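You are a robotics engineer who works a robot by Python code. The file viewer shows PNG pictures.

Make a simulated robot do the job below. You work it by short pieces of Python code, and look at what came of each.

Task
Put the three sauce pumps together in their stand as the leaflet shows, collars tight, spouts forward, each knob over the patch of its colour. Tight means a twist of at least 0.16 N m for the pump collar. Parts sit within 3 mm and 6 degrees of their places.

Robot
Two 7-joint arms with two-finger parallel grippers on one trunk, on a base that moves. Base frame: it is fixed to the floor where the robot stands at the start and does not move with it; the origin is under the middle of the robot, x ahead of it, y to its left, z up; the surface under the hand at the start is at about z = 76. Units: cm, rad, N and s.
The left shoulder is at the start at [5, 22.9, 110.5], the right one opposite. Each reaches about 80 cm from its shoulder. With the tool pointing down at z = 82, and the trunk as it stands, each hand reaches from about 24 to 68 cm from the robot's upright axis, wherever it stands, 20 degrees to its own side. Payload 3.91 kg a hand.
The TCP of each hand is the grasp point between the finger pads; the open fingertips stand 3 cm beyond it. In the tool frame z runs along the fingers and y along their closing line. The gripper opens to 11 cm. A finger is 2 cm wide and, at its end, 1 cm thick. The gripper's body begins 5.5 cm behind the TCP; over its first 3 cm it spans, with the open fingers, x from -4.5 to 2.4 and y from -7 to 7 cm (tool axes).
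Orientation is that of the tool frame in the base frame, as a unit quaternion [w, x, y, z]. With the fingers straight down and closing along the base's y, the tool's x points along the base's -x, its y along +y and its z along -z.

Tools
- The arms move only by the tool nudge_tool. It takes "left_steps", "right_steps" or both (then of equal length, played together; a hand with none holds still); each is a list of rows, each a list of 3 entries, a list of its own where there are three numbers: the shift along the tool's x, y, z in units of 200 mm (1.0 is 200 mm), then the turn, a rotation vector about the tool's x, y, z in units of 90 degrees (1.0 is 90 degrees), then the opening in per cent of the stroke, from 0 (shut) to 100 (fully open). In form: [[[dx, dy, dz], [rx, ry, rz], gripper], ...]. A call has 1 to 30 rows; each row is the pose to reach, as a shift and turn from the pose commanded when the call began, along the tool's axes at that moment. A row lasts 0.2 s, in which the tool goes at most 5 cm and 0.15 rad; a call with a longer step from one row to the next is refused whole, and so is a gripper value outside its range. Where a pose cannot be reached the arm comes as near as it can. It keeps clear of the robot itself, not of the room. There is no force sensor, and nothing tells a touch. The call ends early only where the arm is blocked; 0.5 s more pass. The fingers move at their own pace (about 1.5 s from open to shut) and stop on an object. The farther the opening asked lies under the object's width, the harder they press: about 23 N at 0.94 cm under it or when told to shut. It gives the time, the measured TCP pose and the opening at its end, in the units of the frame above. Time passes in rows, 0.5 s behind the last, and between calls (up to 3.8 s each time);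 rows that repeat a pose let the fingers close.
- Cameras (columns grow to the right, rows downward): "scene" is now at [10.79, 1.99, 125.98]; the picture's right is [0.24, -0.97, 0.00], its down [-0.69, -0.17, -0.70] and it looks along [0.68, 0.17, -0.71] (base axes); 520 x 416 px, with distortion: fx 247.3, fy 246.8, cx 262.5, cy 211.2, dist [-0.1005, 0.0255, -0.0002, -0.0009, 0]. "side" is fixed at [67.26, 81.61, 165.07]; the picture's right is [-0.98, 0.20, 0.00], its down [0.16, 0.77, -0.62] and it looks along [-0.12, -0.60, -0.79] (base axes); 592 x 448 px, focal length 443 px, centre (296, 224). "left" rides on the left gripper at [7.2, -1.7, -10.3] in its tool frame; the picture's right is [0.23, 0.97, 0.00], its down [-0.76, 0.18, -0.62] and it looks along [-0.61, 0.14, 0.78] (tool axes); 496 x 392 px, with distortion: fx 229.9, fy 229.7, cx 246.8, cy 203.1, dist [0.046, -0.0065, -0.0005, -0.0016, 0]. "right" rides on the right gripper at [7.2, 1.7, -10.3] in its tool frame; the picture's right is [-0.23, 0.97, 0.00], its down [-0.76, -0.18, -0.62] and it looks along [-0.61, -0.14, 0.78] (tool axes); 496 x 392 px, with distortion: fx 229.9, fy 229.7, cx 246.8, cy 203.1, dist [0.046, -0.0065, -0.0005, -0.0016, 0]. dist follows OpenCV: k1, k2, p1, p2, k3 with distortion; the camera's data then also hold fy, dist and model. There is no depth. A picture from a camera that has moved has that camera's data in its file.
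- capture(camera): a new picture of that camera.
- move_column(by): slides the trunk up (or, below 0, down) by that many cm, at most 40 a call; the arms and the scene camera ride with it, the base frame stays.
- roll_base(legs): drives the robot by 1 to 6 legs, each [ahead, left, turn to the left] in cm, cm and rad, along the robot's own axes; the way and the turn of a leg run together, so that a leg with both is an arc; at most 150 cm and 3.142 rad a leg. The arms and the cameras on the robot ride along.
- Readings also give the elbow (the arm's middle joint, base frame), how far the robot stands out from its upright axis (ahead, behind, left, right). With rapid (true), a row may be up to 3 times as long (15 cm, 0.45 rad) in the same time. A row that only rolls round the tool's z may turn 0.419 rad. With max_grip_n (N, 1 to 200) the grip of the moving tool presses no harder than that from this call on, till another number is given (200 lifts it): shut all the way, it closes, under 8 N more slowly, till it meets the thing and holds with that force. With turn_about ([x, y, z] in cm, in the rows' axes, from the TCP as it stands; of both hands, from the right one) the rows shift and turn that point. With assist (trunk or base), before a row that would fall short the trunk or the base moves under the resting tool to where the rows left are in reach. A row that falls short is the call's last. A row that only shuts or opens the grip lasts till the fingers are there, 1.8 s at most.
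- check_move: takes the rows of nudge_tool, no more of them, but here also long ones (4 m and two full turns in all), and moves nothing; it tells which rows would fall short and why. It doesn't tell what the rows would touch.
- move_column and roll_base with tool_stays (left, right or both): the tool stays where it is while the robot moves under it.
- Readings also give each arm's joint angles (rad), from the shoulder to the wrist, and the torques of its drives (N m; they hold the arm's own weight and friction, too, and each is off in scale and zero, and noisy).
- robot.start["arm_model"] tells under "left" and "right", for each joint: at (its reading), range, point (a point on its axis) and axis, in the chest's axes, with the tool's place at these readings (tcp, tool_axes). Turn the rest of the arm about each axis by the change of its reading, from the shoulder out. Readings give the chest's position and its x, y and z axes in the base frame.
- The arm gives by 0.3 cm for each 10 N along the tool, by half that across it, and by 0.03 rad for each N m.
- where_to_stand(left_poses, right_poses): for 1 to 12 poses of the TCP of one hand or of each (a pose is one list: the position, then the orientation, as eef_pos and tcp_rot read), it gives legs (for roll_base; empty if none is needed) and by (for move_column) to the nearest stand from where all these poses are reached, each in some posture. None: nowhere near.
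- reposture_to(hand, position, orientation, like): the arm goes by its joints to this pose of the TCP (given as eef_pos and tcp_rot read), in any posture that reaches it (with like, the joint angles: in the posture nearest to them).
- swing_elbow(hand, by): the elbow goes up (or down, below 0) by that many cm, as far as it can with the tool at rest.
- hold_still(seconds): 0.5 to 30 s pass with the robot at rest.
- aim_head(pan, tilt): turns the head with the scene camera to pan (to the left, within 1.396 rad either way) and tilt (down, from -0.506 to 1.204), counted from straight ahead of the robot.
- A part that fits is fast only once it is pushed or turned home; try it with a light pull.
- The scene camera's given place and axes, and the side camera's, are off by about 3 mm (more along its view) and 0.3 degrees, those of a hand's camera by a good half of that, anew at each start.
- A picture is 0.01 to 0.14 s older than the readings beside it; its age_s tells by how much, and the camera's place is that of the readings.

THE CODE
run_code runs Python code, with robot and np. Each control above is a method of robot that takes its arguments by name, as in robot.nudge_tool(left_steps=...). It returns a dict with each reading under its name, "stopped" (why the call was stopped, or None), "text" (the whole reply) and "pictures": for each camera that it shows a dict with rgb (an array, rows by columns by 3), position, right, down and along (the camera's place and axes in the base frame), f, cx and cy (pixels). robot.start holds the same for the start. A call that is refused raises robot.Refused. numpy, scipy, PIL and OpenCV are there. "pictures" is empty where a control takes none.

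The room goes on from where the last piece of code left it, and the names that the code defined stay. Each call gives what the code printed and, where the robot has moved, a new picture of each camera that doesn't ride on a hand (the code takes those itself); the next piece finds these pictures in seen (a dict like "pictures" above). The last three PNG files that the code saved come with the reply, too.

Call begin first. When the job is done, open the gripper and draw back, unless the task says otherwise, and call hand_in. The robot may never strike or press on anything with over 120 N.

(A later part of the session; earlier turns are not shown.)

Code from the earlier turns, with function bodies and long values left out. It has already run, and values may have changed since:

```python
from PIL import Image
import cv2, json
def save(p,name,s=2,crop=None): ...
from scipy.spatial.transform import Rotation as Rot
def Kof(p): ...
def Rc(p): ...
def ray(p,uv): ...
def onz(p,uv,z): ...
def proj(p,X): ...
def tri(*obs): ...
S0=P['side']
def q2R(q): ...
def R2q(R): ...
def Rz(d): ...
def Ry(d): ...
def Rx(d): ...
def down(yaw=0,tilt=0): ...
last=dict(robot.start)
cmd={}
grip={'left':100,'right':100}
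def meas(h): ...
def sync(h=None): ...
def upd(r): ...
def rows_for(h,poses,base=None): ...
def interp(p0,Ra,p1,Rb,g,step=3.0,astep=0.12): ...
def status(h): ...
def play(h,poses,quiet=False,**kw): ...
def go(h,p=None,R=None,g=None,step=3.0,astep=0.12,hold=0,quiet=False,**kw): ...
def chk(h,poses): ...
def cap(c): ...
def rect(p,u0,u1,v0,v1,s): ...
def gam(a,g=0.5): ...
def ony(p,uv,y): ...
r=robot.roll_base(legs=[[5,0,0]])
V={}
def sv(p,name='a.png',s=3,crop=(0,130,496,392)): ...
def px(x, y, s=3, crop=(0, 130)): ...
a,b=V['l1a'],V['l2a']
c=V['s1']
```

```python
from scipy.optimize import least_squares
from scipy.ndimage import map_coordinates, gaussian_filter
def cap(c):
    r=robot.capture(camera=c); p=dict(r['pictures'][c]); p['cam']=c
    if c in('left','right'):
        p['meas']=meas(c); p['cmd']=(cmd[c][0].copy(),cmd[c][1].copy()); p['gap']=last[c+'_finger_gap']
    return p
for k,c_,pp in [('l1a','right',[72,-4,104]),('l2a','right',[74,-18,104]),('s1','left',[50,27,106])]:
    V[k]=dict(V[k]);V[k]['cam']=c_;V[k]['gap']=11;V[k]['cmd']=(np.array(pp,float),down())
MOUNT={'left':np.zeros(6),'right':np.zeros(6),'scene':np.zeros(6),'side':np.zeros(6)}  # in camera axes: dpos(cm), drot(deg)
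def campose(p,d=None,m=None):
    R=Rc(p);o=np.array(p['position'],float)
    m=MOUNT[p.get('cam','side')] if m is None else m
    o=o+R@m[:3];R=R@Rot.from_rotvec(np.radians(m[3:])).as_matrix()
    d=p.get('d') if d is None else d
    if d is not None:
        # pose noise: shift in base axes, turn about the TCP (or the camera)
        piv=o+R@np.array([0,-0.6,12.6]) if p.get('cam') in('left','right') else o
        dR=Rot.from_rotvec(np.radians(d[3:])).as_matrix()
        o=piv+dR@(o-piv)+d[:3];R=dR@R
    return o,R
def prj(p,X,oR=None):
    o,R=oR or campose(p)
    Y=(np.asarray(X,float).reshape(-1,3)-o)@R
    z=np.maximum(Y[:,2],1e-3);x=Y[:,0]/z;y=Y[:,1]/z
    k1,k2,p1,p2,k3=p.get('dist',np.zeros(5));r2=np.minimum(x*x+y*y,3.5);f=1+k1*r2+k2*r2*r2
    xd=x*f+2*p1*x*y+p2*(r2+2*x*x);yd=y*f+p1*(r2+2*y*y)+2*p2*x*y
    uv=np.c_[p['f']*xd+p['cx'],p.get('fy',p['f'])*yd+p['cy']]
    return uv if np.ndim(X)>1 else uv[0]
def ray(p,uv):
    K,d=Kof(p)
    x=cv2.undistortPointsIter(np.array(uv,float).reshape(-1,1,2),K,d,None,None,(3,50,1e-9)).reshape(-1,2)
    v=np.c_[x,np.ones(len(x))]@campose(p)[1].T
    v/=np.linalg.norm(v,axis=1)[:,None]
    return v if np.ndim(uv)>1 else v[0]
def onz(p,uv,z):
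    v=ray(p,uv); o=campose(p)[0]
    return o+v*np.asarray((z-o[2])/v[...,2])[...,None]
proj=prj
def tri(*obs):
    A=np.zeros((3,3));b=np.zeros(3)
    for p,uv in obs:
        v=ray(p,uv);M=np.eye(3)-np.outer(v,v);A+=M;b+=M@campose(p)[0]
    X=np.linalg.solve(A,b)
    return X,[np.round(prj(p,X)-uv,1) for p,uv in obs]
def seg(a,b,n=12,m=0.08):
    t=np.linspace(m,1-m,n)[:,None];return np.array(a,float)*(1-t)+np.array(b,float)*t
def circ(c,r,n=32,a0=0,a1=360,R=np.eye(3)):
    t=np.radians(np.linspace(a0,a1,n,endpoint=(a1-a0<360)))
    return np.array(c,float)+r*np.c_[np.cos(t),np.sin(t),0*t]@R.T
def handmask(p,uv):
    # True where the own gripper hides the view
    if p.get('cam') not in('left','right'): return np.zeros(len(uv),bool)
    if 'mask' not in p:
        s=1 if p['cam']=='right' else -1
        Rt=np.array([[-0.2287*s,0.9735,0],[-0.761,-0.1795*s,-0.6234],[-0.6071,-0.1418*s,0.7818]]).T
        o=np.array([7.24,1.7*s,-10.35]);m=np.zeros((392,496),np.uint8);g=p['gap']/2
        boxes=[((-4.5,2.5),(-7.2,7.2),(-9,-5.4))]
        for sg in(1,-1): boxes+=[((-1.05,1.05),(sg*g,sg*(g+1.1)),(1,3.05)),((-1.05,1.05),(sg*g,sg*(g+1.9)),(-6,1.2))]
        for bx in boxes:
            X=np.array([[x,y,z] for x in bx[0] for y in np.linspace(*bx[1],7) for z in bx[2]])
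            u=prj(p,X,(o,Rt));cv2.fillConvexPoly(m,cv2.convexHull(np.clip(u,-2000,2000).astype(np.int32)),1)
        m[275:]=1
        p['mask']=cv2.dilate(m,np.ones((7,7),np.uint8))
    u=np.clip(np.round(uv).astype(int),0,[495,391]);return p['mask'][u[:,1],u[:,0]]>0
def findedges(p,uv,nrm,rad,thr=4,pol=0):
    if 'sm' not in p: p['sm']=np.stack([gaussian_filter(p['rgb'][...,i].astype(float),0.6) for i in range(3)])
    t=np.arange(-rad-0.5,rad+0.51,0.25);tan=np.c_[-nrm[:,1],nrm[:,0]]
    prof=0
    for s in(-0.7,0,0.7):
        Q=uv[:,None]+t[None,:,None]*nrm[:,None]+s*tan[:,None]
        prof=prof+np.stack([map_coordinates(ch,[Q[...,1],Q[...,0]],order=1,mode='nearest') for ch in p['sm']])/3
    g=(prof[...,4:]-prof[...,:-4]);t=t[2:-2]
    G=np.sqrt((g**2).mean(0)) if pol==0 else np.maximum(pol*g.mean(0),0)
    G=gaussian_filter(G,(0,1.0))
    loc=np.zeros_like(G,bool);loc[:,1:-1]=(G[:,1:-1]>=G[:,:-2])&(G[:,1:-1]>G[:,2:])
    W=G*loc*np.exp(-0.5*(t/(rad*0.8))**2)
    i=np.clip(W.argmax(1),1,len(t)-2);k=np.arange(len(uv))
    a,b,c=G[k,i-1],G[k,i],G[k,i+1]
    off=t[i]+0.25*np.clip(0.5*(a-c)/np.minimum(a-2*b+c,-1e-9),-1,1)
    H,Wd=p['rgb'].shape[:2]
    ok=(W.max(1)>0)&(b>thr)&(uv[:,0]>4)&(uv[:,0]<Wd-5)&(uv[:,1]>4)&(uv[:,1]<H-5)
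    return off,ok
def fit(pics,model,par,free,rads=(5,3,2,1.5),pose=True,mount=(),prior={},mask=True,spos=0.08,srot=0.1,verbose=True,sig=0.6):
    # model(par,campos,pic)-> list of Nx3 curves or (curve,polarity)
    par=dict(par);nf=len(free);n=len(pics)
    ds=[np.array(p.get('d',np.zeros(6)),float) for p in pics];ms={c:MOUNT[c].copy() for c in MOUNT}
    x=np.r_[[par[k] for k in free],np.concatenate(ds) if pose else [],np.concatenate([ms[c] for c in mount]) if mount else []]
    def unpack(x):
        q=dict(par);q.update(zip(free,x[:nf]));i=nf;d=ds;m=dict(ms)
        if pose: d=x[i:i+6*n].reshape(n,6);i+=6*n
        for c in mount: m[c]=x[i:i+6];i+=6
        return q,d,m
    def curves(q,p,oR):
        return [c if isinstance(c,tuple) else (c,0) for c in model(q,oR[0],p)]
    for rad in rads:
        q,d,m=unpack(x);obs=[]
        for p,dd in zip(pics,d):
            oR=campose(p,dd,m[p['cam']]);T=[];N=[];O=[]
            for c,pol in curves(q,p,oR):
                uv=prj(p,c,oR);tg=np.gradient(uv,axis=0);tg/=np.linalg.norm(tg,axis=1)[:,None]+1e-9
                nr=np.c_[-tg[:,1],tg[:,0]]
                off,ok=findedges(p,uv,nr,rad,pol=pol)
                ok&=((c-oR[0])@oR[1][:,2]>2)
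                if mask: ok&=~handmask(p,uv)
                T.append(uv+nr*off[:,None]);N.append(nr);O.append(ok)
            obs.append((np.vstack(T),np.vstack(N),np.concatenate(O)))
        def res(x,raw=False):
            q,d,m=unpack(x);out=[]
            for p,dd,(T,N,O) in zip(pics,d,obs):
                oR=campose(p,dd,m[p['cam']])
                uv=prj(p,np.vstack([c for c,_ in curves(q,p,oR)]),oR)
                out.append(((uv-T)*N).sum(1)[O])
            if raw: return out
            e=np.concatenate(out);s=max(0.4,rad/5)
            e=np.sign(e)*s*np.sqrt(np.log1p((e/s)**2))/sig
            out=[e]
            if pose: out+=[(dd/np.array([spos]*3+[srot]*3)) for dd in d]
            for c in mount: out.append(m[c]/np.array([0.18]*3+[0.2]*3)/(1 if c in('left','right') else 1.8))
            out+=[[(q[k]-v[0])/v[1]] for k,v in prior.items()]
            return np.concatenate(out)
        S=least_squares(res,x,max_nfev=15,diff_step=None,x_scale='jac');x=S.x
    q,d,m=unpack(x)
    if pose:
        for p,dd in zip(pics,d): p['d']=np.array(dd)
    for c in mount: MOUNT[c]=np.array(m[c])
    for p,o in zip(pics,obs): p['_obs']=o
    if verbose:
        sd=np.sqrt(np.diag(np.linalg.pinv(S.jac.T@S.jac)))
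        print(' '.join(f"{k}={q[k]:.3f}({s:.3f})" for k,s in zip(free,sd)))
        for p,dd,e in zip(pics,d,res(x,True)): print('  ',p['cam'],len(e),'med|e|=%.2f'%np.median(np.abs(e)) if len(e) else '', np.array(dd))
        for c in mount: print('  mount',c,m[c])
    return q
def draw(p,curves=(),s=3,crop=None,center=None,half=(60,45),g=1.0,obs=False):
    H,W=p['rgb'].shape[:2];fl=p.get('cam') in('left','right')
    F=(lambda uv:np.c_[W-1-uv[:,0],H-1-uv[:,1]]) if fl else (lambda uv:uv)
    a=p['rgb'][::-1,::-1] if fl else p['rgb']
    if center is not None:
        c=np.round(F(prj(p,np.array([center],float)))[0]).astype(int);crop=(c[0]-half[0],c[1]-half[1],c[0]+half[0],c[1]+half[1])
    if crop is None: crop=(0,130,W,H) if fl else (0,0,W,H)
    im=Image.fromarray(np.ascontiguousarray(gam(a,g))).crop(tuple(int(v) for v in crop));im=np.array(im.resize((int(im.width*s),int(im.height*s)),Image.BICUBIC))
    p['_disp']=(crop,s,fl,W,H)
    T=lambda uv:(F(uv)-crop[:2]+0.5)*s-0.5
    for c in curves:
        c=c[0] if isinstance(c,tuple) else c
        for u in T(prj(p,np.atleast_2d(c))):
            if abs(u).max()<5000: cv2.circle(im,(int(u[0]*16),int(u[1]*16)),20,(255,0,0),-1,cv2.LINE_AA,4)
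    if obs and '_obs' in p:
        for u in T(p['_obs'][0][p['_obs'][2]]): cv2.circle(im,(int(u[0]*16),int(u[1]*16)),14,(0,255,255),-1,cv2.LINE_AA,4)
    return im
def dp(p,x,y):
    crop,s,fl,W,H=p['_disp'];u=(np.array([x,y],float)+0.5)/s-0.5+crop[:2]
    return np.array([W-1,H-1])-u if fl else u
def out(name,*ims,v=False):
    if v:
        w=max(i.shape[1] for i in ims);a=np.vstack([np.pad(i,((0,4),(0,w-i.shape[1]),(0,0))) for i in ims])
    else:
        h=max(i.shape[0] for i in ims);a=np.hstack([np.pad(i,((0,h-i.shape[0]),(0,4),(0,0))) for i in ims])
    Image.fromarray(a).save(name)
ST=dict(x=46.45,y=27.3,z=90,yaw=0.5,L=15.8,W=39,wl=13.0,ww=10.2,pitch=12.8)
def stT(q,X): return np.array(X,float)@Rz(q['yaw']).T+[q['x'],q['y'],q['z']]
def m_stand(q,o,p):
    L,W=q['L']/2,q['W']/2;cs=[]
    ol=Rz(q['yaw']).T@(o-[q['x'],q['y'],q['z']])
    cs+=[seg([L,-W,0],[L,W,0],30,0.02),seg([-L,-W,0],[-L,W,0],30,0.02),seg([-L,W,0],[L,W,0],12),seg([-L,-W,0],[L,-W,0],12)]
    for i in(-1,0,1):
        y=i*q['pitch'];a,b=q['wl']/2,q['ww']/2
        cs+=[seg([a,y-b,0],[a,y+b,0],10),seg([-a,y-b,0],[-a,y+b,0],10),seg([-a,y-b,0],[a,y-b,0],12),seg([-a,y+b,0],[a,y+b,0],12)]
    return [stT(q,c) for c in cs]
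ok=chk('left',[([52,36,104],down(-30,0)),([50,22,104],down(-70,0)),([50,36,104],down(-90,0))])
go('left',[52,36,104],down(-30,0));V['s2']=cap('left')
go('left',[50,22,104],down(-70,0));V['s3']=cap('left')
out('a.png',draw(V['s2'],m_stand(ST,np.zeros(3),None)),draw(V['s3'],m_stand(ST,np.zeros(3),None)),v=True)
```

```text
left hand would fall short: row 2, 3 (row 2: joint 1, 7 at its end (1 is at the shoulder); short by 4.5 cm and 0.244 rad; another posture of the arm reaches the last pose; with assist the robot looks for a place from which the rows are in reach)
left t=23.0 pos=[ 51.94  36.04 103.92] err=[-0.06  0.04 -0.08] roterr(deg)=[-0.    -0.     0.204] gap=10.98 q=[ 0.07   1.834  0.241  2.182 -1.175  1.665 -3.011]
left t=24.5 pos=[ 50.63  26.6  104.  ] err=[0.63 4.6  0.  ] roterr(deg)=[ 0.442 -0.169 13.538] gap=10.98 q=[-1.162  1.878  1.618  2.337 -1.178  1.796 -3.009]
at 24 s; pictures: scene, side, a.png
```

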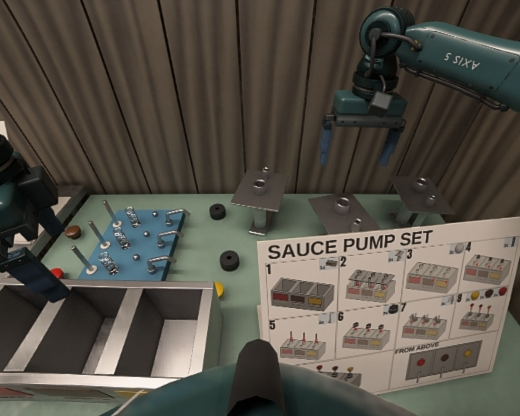

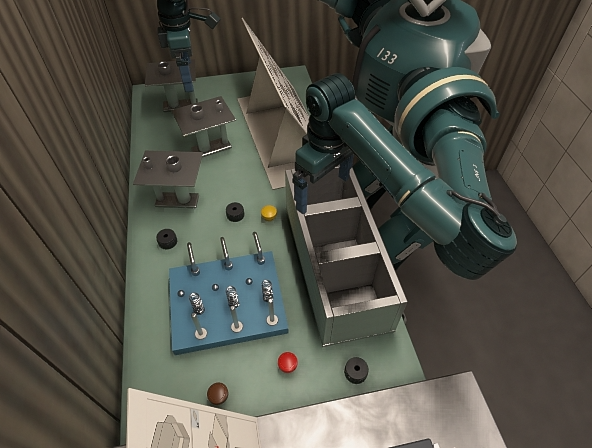

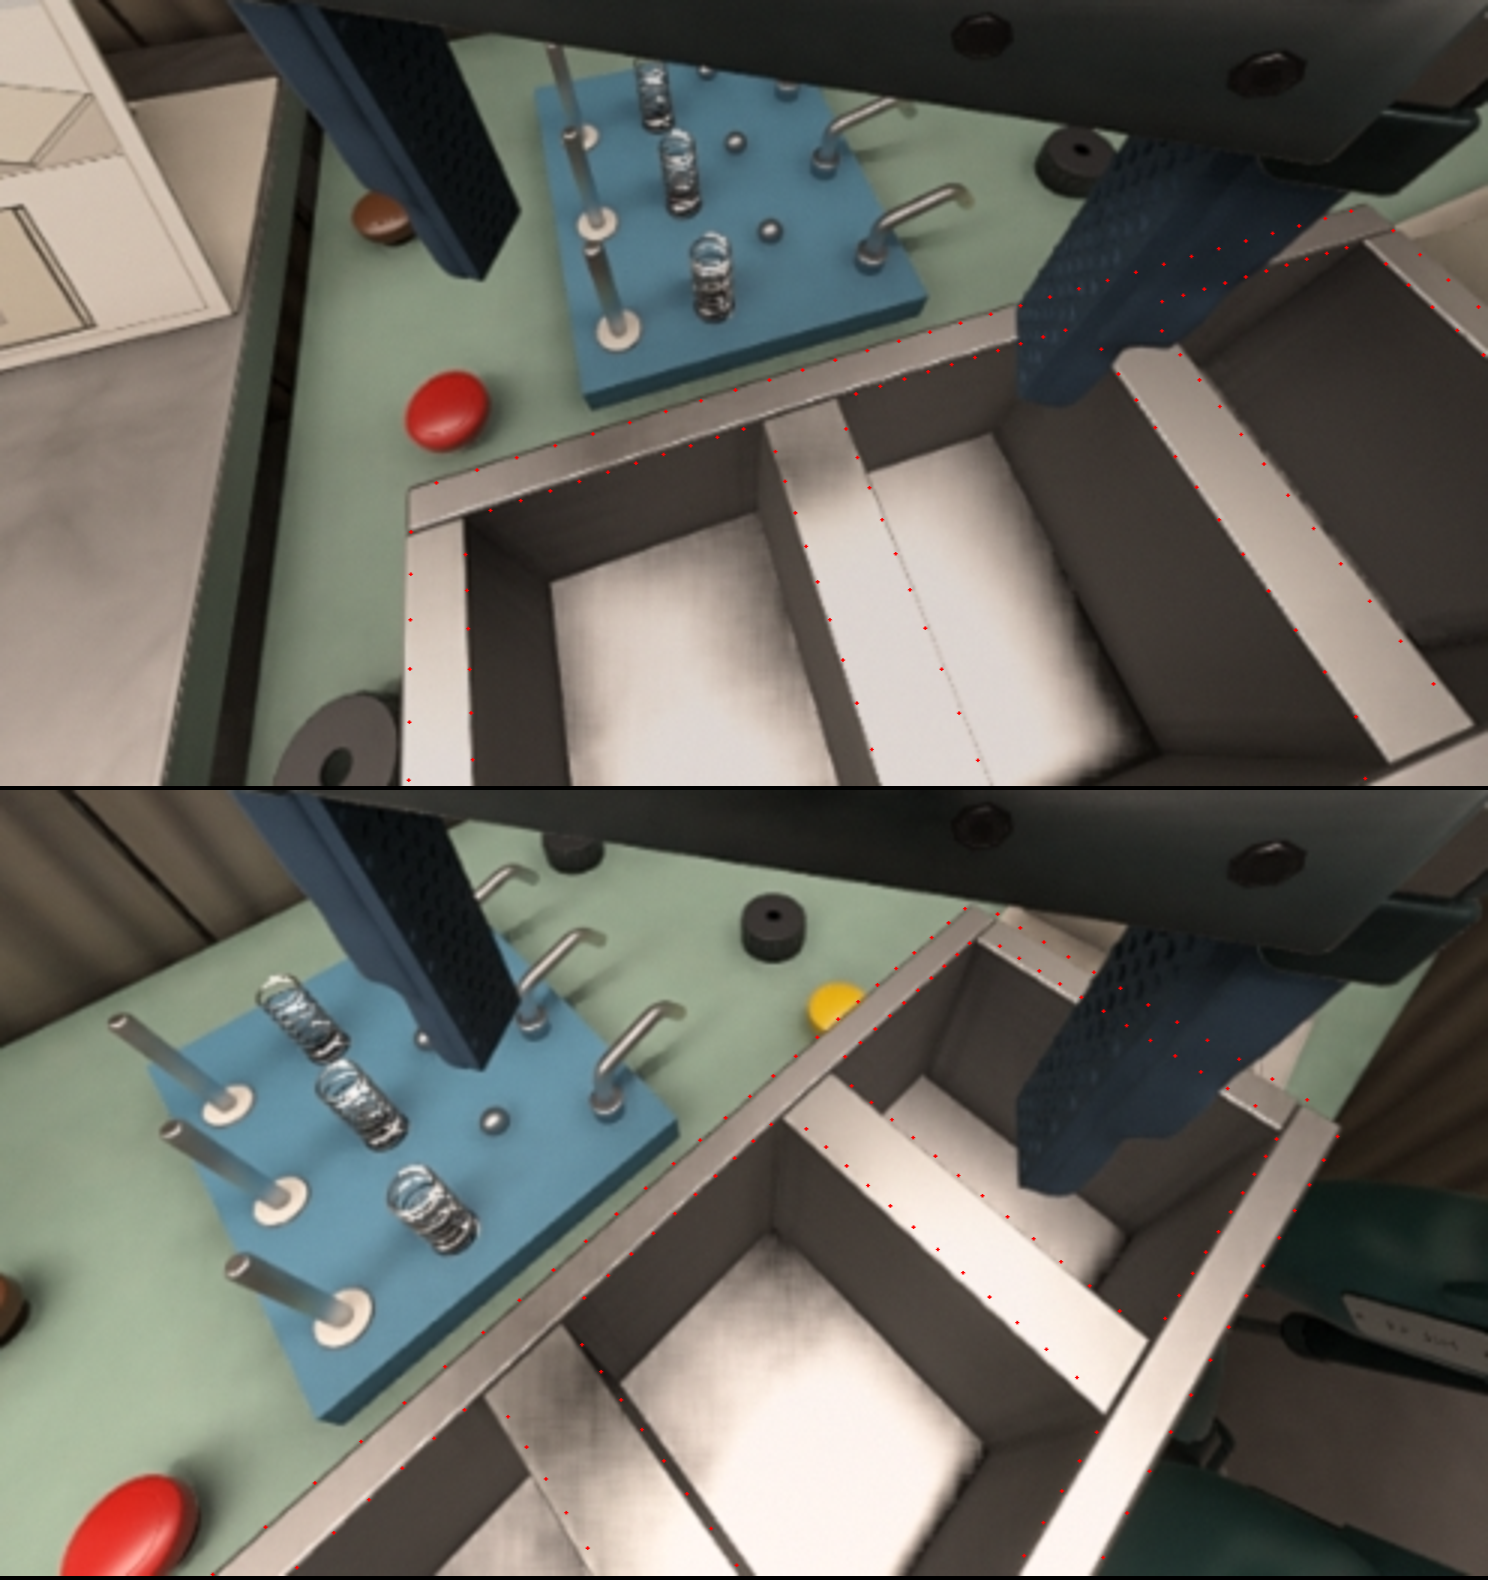

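```python
print(last['text'])
def play(h,poses,quiet=False,check=True,**kw):
    ok=True
    for i in range(0,len(poses),30):
        ch=poses[i:i+30];rows=rows_for(h,ch)
        if check:
            t=robot.check_move(**{h+'_steps':rows})['text']
            if 'every row is in reach' not in t: raise RuntimeError('not moved: '+t)
        r=robot.nudge_tool(**{h+'_steps':rows},**kw)
        upd(r); grip[h]=ch[-1][2]
        cmd[h]=(np.array(ch[-1][0],float),ch[-1][1])
        if r['stopped']:
            print('STOPPED',r['stopped']); print(r['text']); print(status(h)); sync(h); raise RuntimeError('stopped')
    if not quiet: print(status(h),'elbow',last[h+'_elbow'])
    return ok
sync('left')
go('left',cmd['left'][0]+[0,2,2])
```

```text
time: 24.5
left_eef_pos: [50.63, 26.6, 104.0]
left_tcp_rot: [-0.001, 0.473, 0.881, 0.004]
left_finger_gap: 10.98
left_joint angles: [-1.162, 1.878, 1.618, 2.337, -1.178, 1.796, -3.009]
left_joint torques: [9.14, 2.14, 3.69, -1.67, 0.12, -0.01, -0.04]
left_elbow: [36.24, 51.59, 115.62]
left hand out of reach, approached as far as the arm can: row 5 (row 5: joint 1, 7 at its end (1 is at the shoulder); short by 2.2 cm and 0.122 rad)
right_eef_pos: [74.14, -18.02, 103.88]
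right_tcp_rot: [-0.001, 0.001, 1.0, 0.0]
right_finger_gap: 10.99
right_joint angles: [1.841, 0.574, -1.618, 1.37, -1.368, 1.716, -2.335]
right_joint torques: [14.44, -1.06, 5.98, -1.01, 0.06, -0.02, -0.06]
right_elbow: [52.26, -38.02, 118.2]
left joints allow a turn about the tool's z of: [0.0, -6.109]
trunk travel left (down, up): [-32.9, 17.4]
robot x, y, heading: [20.96, -0.09, 0.005]
stands out: [57.9, 29.5, 57.9, 44.5]
chest position: [20.92, -0.03, 111.25]
chest axes: [[1.0, 0.0014, 0.0], [-0.0014, 1.0, 0.0003], [0.0, -0.0003, 1.0]]
head pan, tilt: [0.002, 0.749]
Traceback (most recent call last):
  File "code15", line 18, in <module>
    go('left',cmd['left'][0]+[0,2,2])
    ~~^^^^^^^^^^^^^^^^^^^^^^^^^^^^^^^
  File "code3", line 52, in go
    return play(h,ps,quiet,**kw)
  File "code15", line 9, in play
    if 'every row is in reach' not in t: raise RuntimeError('not moved: '+t)
                                         ^^^^^^^^^^^^^^^^^^^^^^^^^^^^^^^^^^^
RuntimeError: not moved: left hand would fall short: row 1 (row 1: joint 1, 7 at its end (1 is at the shoulder); short by 2.4 cm and 0.0 rad; another posture of the arm reaches the last pose; with assist the robot looks for a place from which the rows are in reach)
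at 24 s; pictures: scene, side
```

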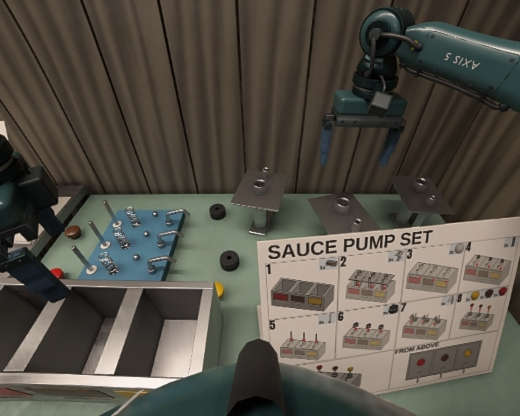

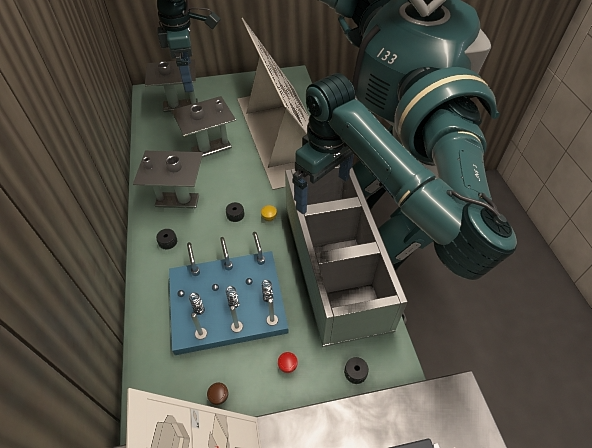

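```python
go('left',None,down(-20,0))
go('left',[52,33,106],down(20,0));V['s4']=cap('left')
go('left',[50,22,104],down(75,0));V['s5']=cap('left')
out('a.png',draw(V['s4'],m_stand(ST,np.zeros(3),None)),draw(V['s5'],m_stand(ST,np.zeros(3),None)),v=True)
```

```text
left t=26.0 pos=[ 50.57  26.55 103.95] err=[-0.06 -0.05 -0.05] roterr(deg)=[-0.153 -0.206 -0.149] gap=10.98 q=[-0.826  1.885  1.257  2.334 -1.136  1.702 -2.423] elbow [34.93, 51.53, 118.15]
left t=27.7 pos=[ 51.88  33.1  105.91] err=[-0.12  0.1  -0.09] roterr(deg)=[-0.511  0.259  0.036] gap=10.98 q=[-0.717  1.749  1.182  2.194 -1.173  1.848 -1.962] elbow [31.36, 53.23, 115.85]
left t=29.8 pos=[ 49.89  22.05 104.05] err=[-0.11  0.05  0.05] roterr(deg)=[-0.021 -0.161  0.137] gap=10.98 q=[-0.7    2.07   1.126  2.363 -1.058  1.539 -0.641] elbow [36.99, 49.35, 122.83]
at 30 s; pictures: scene, side, a.png
```

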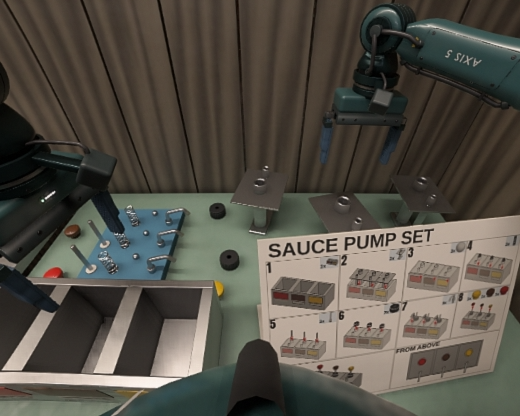

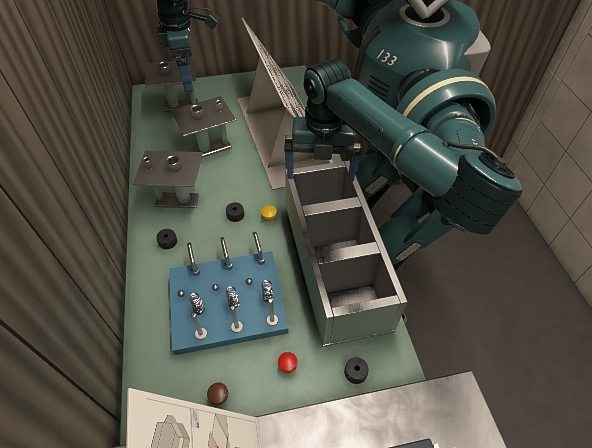

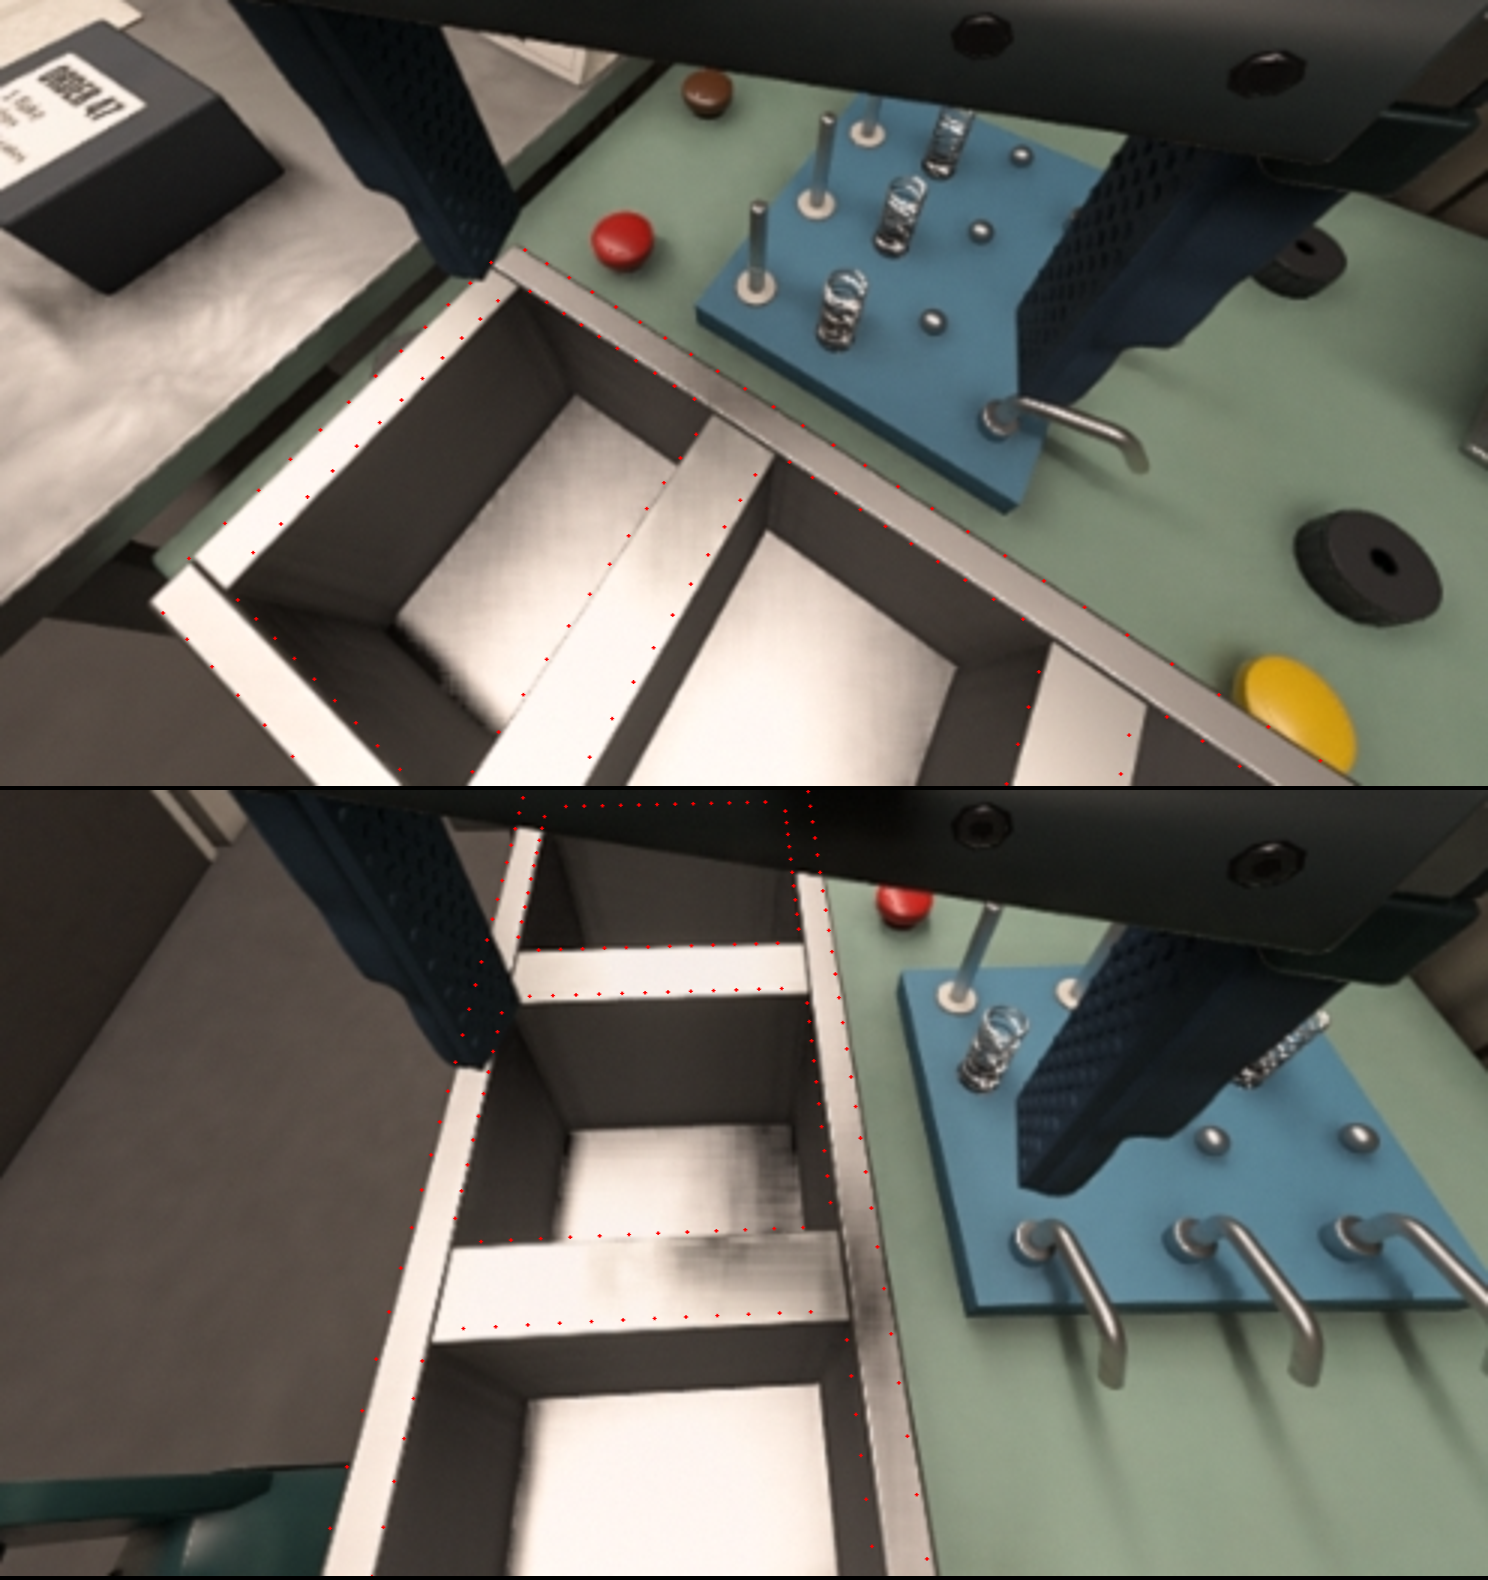

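```python
go('left',[52,46,110],down(10,0));V['s6']=cap('left')
go('left',[48,55,114],down(10,0))
go('right',[72,0,109],down(0,0))
go('right',[54,20,106],down(0,0));V['s7']=cap('right')
go('right',[50,22,104],down(60,0));V['s8']=cap('right')
go('right',[52,22,104],down(-70,0));V['s9']=cap('right')
go('right',[48,26,104],down(-150,0));V['s10']=cap('right')
out('a.png',*[draw(V[k],m_stand(ST,np.zeros(3),None),2) for k in('s7','s8','s9','s10')],v=True)
```

```text
left t=32.8 pos=[ 51.95  46.18 109.94] err=[-0.05  0.18 -0.06] roterr(deg)=[-0.343 -0.03  -0.13 ] gap=10.98 q=[ 0.393  1.719  0.112  1.871 -1.26   2.004 -2.621] elbow [25.98, 53.41, 115.47]
left t=34.0 pos=[ 47.88  55.13 113.8 ] err=[-0.12  0.13 -0.2 ] roterr(deg)=[-0.353  0.084 -0.13 ] gap=10.98 q=[ 0.681  1.941 -0.276  1.63  -1.227  1.972 -3.014] elbow [20.77, 52.1, 120.58]
right t=35.9 pos=[ 72.07  -0.01 109.03] err=[ 0.07 -0.01  0.03] roterr(deg)=[-0.     0.115 -0.115] gap=10.99 q=[ 1.906  0.103 -1.539  1.094 -1.3    1.782 -2.114] elbow [55.26, -24.22, 121.42]
right t=38.3 pos=[ 54.07  20.01 105.98] err=[ 0.07  0.01 -0.02] roterr(deg)=[-0.    -0.    -0.115] gap=10.99 q=[ 1.96  -0.37  -1.489  1.162 -1.213  1.658 -1.574] elbow [51.89, -10.02, 121.85]
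Traceback (most recent call last):
  File "code17", line 6, in <module>
    go('right',[50,22,104],down(60,0));V['s8']=cap('right')
    ~~^^^^^^^^^^^^^^^^^^^^^^^^^^^^^^^^
  File "code3", line 52, in go
    return play(h,ps,quiet,**kw)
  File "code15", line 9, in play
    if 'every row is in reach' not in t: raise RuntimeError('not moved: '+t)
                                         ^^^^^^^^^^^^^^^^^^^^^^^^^^^^^^^^^^^
RuntimeError: not moved: right hand would fall short: row 8, 9 (row 8: joint 2 at its end (1 is at the shoulder); short by 0.7 cm and 0.122 rad; no clear posture reaches the last pose from here; it does with the base 7.1 cm ahead and 7.1 to the left; it does with the tool turned by [0.14, 0.227, 0.0] rad about the base axes; with assist the robot looks for a place from which the rows are in reach)
at 38 s; pictures: scene, side
```

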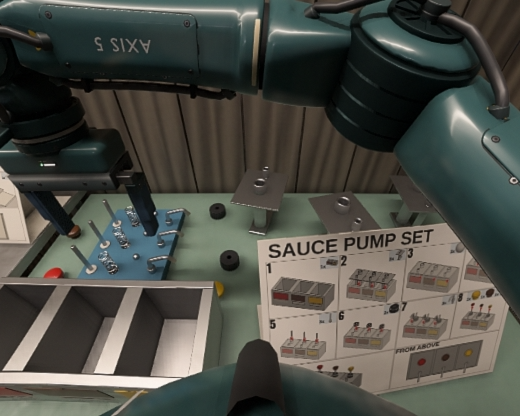

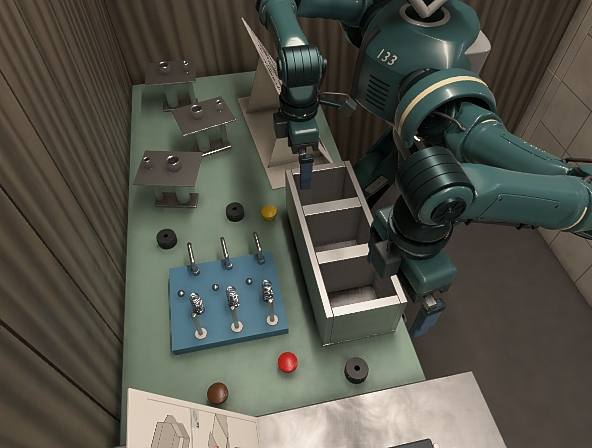

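```python
go('right',[52,16,106],down(60,0));V['s8']=cap('right')
go('right',[54,18,104],down(-70,0));V['s9']=cap('right')
go('right',[50,17,104],down(-170,0));V['s10']=cap('right')
out('a.png',*[draw(V[k],m_stand(ST,np.zeros(3),None),2) for k in('s7','s8','s9','s10')],v=True)
```

```text
right t=40.6 pos=[ 52.12  15.92 106.05] err=[ 0.12 -0.08  0.05] roterr(deg)=[-0.057  0.099  0.257] gap=10.99 q=[ 1.894 -0.237 -1.403  1.414 -1.269  1.703 -2.494] elbow [53.88, -13.87, 120.5]
right t=44.7 pos=[ 54.17  17.99 103.96] err=[ 0.17 -0.01 -0.04] roterr(deg)=[-0.056  0.319  0.044] gap=10.99 q=[ 2.033 -0.291 -1.632  1.293 -1.084  1.513 -0.361] elbow [52.08, -12.0, 123.73]
right t=48.0 pos=[ 50.1   16.84 103.92] err=[ 0.1  -0.16 -0.08] roterr(deg)=[0.094 0.238 0.098] gap=10.99 q=[ 2.325 -0.291 -1.82   1.461 -0.756  1.271  1.353] elbow [47.37, -12.09, 130.49]
at 48 s; pictures: scene, side
```

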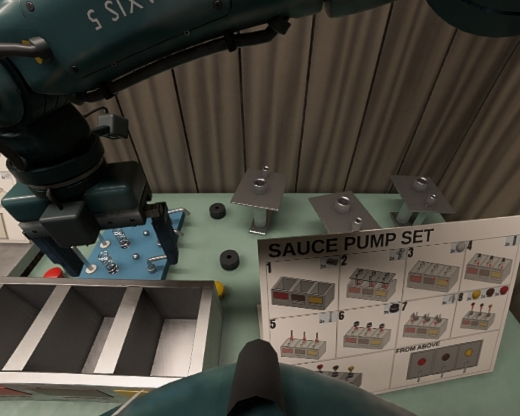

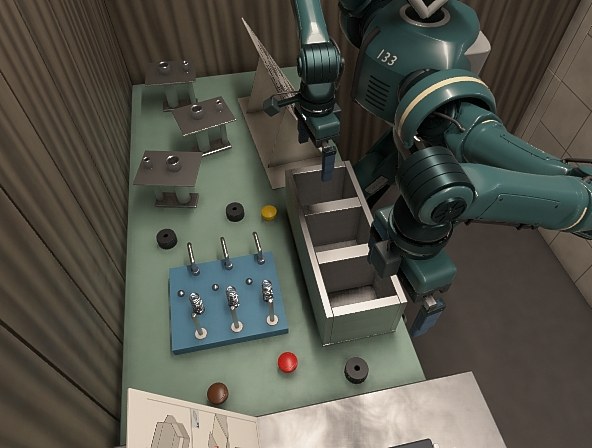

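```python
import time
S0=dict(S0);S0['cam']='side'
pics=[V['s%d'%i] for i in range(1,11)]
t0=time.time()
ST=fit(pics,m_stand,ST,['x','y','z','yaw','L','W','wl','ww','pitch'],rads=(5,3,2),mount=('left','right'))
print(time.time()-t0)
ims=[draw(V[k],m_stand(ST,np.zeros(3),None),2) for k in('s7','s8','s9','s10')]
out('a.png',ims[0],ims[1],v=True);out('b.png',ims[2],ims[3],v=True)
```

```text
x=46.626(0.041) y=27.285(0.040) z=89.988(0.158) yaw=0.522(0.122) L=15.649(0.056) W=39.035(0.137) wl=13.192(0.048) ww=10.055(0.036) pitch=12.770(0.045)
   left 148 med|e|=0.15 [-0.012 -0.049 -0.039 -0.018  0.021 -0.055]
   left 90 med|e|=0.15 [-0.054 -0.011 -0.107  0.026 -0.01  -0.011]
   left 119 med|e|=0.12 [ 0.054 -0.019  0.175 -0.067 -0.017  0.088]
   left 108 med|e|=0.06 [ 0.023  0.044  0.     0.007 -0.009  0.002]
   left 109 med|e|=0.16 [-0.006  0.035 -0.066 -0.    -0.007 -0.024]
   left 65 med|e|=0.07 [-0.03   0.008  0.012  0.008  0.018 -0.021]
   right 93 med|e|=0.13 [-0.007 -0.013 -0.03   0.006 -0.013 -0.028]
   right 118 med|e|=0.10 [ 0.041 -0.007  0.059  0.008 -0.008 -0.139]
   right 90 med|e|=0.20 [ 0.009  0.027  0.005 -0.024 -0.043  0.045]
   right 167 med|e|=0.21 [-0.017 -0.014 -0.01   0.003 -0.062  0.106]
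  mount left [ 0.021  0.055  0.2   -0.153 -0.087  0.028]
  mount right [-0.114  0.116 -0.069  0.01   0.062  0.156]
35.75452399253845
at 48 s; pictures: a.png, b.png
```

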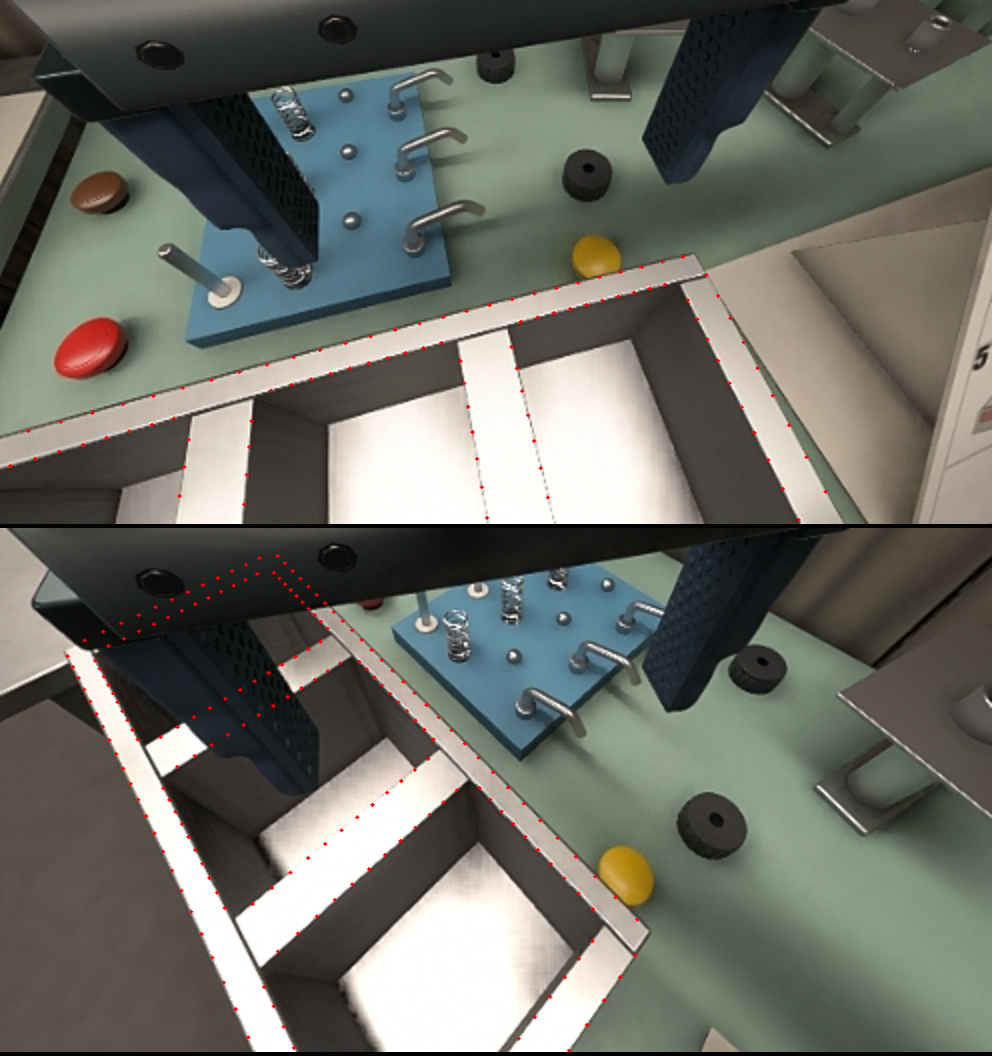

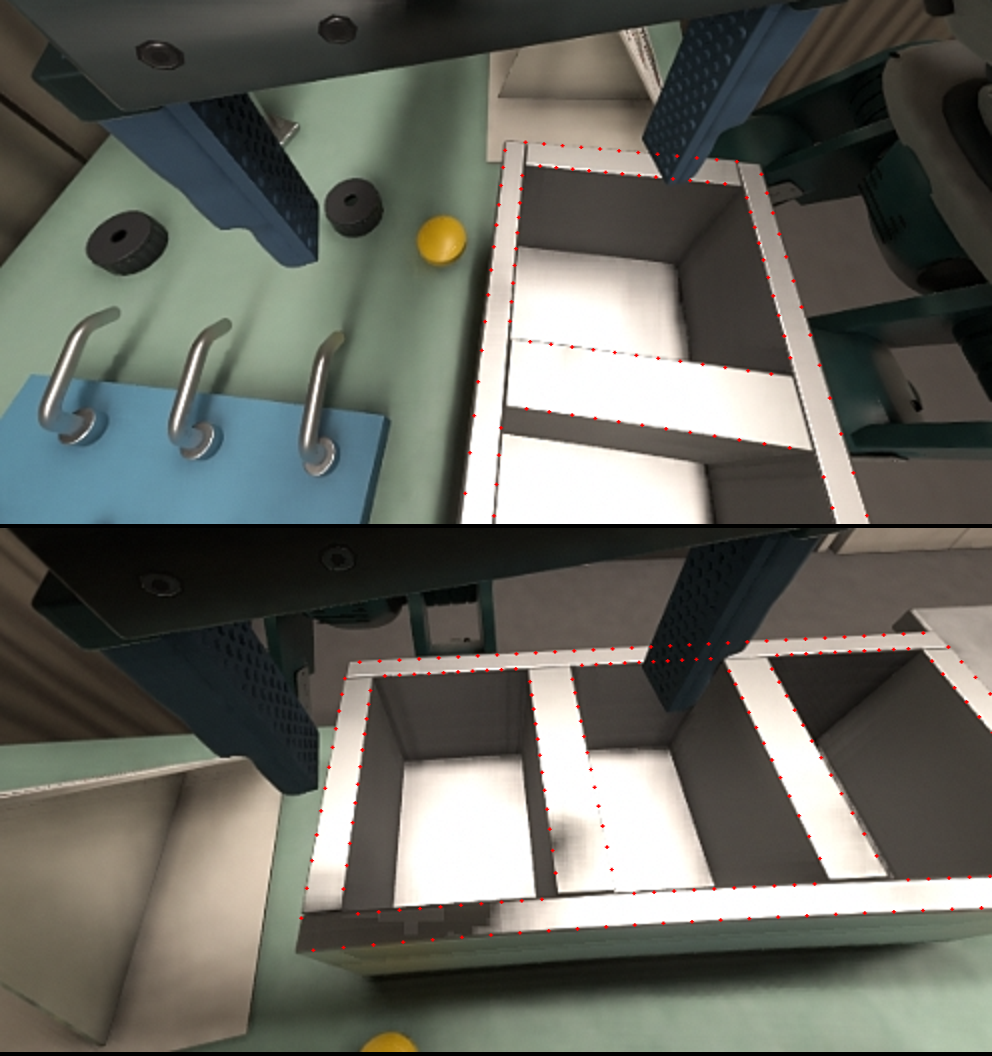

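```python
import datetime;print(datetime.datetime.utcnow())
def silh(c0,c1,r,o,n=6,m=0.15):
    c0=np.array(c0,float);c1=np.array(c1,float);ax=(c1-c0)/np.linalg.norm(c1-c0)
    v=o-c0;v=v-ax*(v@ax);d=np.linalg.norm(v);v/=d;w=np.cross(ax,v);s=min(r/d,0.99);c=np.sqrt(1-s*s)
    return [seg(c0+r*(s*v+sg*c*w),c1+r*(s*v+sg*c*w),n,m) for sg in(1,-1)]
def azim(c,o): return np.degrees(np.arctan2(o[1]-c[1],o[0]-c[0]))
def tube(c,z0,z1,r,o,n=10,base=True):
    a=azim(c,o)
    cs=silh([c[0],c[1],z0],[c[0],c[1],z1],r,o,4,0.2)+[circ([c[0],c[1],z1],r,n,a+110,a+250)]
    if base: cs.append(circ([c[0],c[1],z0],r,n,a-65,a+65))
    return cs
LD=dict(z=88.6,a=8.7,b=5.7,w=11.4,hn=2.4,rn=1.55,do=6.2,ho=2.4,ro=0.9,x1=80.23,y1=0.32,t1=166,x2=73.56,y2=-18.13,t2=14.5,x3=81.3,y3=-40.0,t3=-8)
def lidc(q,x,y,t,z,o,plate=True):
    T=lambda X:np.array(X,float)@Rz(t).T+[x,y,z]
    a,b,w=q['a'],q['b'],q['w']/2
    cs=[T(c) for c in[seg([-a,-w,0],[b,-w,0]),seg([-a,w,0],[b,w,0]),seg([-a,-w,0],[-a,w,0]),seg([b,-w,0],[b,w,0])]] if plate else []
    cs+=tube([x,y],z,z+q['hn'],q['rn'],o)+tube(T([-q['do'],0,0]),z,z+q['ho'],q['ro'],o,7)
    return cs
def m_lids(q,o,p): return sum([lidc(q,q['x%d'%i],q['y%d'%i],q['t%d'%i],q['z'],o) for i in p.get('lids',(1,2,3))],[])
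go('right',[62,10,108],down(-60,0))
go('right',[74,-10,104],down(-60,0));V['l2b']=cap('right')
go('right',[75,-10,104],down(50,0));V['l1b']=cap('right')
for k,l in [('l1a',(1,2)),('l2a',(1,2,3)),('l2b',(2,3)),('l1b',(1,))]: V[k]['lids']=l
ims=[draw(V[k],m_lids(LD,campose(V[k])[0],V[k]),3) for k in('l1a','l2a','l2b','l1b')]
out('a.png',ims[0],ims[1],v=True);out('b.png',ims[2],ims[3],v=True)
```

```text
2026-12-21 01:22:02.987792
right t=51.6 pos=[ 62.16   9.88 107.93] err=[ 0.16 -0.12 -0.07] roterr(deg)=[-0.084  0.313 -0.001] gap=10.99 q=[ 2.028 -0.068 -1.625  1.271 -1.105  1.627 -0.752] elbow [53.43, -18.83, 124.47]
right t=53.7 pos=[ 74.14 -10.1  104.01] err=[ 0.14 -0.1   0.01] roterr(deg)=[ 0.015  0.256 -0.158] gap=10.99 q=[ 1.913  0.372 -1.731  1.285 -1.253  1.634 -1.194] elbow [54.08, -32.41, 120.57]
Traceback (most recent call last):
  File "code20", line 23, in <module>
    go('right',[75,-10,104],down(50,0));V['l1b']=cap('right')
    ~~^^^^^^^^^^^^^^^^^^^^^^^^^^^^^^^^^
  File "code3", line 52, in go
    return play(h,ps,quiet,**kw)
  File "code15", line 9, in play
    if 'every row is in reach' not in t: raise RuntimeError('not moved: '+t)
                                         ^^^^^^^^^^^^^^^^^^^^^^^^^^^^^^^^^^^
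RuntimeError: not moved: right hand would fall short: row 16 (row 16: joint 7 at its end (1 is at the shoulder); short by 0.1 cm and 0.105 rad; another posture of the arm reaches the last pose; with assist the robot looks for a place from which the rows are in reach)
at 54 s; pictures: scene, side
```

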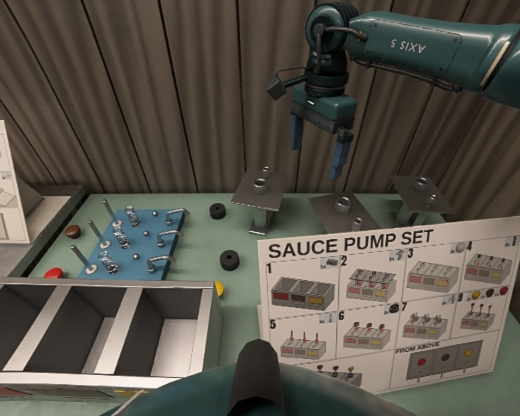

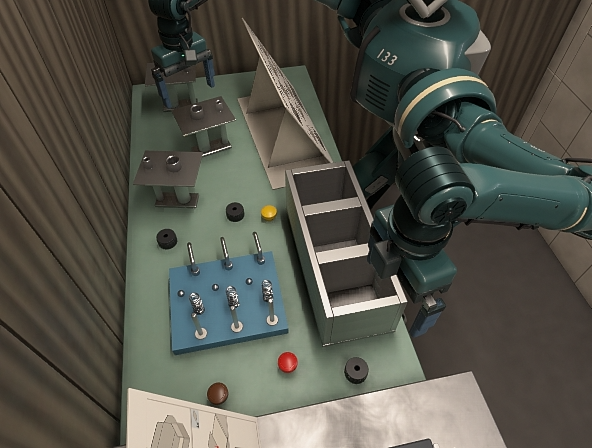

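```python
go('right',[75,-6,101],down(30,0));V['l1b']=cap('right')
for k,l in [('l1a',(1,2)),('l2a',(1,2,3)),('l2b',(2,3)),('l1b',(1,))]: V[k]['lids']=l
pics=[V[k] for k in('l1a','l2a','l2b','l1b')]
LD=fit(pics,m_lids,LD,list(LD),rads=(6,4,2.5,1.5))
ims=[draw(p,m_lids(LD,campose(p)[0],p),3) for p in pics]
out('a.png',ims[0],ims[1],v=True);out('b.png',ims[2],ims[3],v=True)
```

```text
right t=57.0 pos=[ 75.21  -6.07 100.98] err=[ 0.21 -0.07 -0.02] roterr(deg)=[ 0.059 -0.221 -0.204] gap=10.99 q=[ 1.792  0.264 -1.641  1.197 -1.368  1.635 -2.73 ] elbow [55.8, -28.87, 117.56]
z=88.734(0.176) a=8.750(0.061) b=5.742(0.041) w=11.503(0.080) hn=2.177(0.036) rn=1.599(0.013) do=6.278(0.045) ho=1.293(0.059) ro=0.879(0.012) x1=80.373(0.098) y1=0.279(0.071) t1=165.830(0.162) x2=73.639(0.060) y2=-18.200(0.082) t2=14.543(0.135) x3=81.627(0.115) y3=-40.719(0.241) t3=-3.788(0.334)
   right 141 med|e|=0.19 [ 0.089 -0.014 -0.029  0.06  -0.036 -0.01 ]
   right 186 med|e|=0.18 [-0.048 -0.019  0.054  0.046  0.024  0.023]
   right 82 med|e|=0.17 [ 0.057 -0.017 -0.019  0.024 -0.038 -0.031]
   right 65 med|e|=0.11 [-0.098  0.05  -0.006  0.029  0.036  0.031]
at 57 s; pictures: scene, side, a.png, b.png
```

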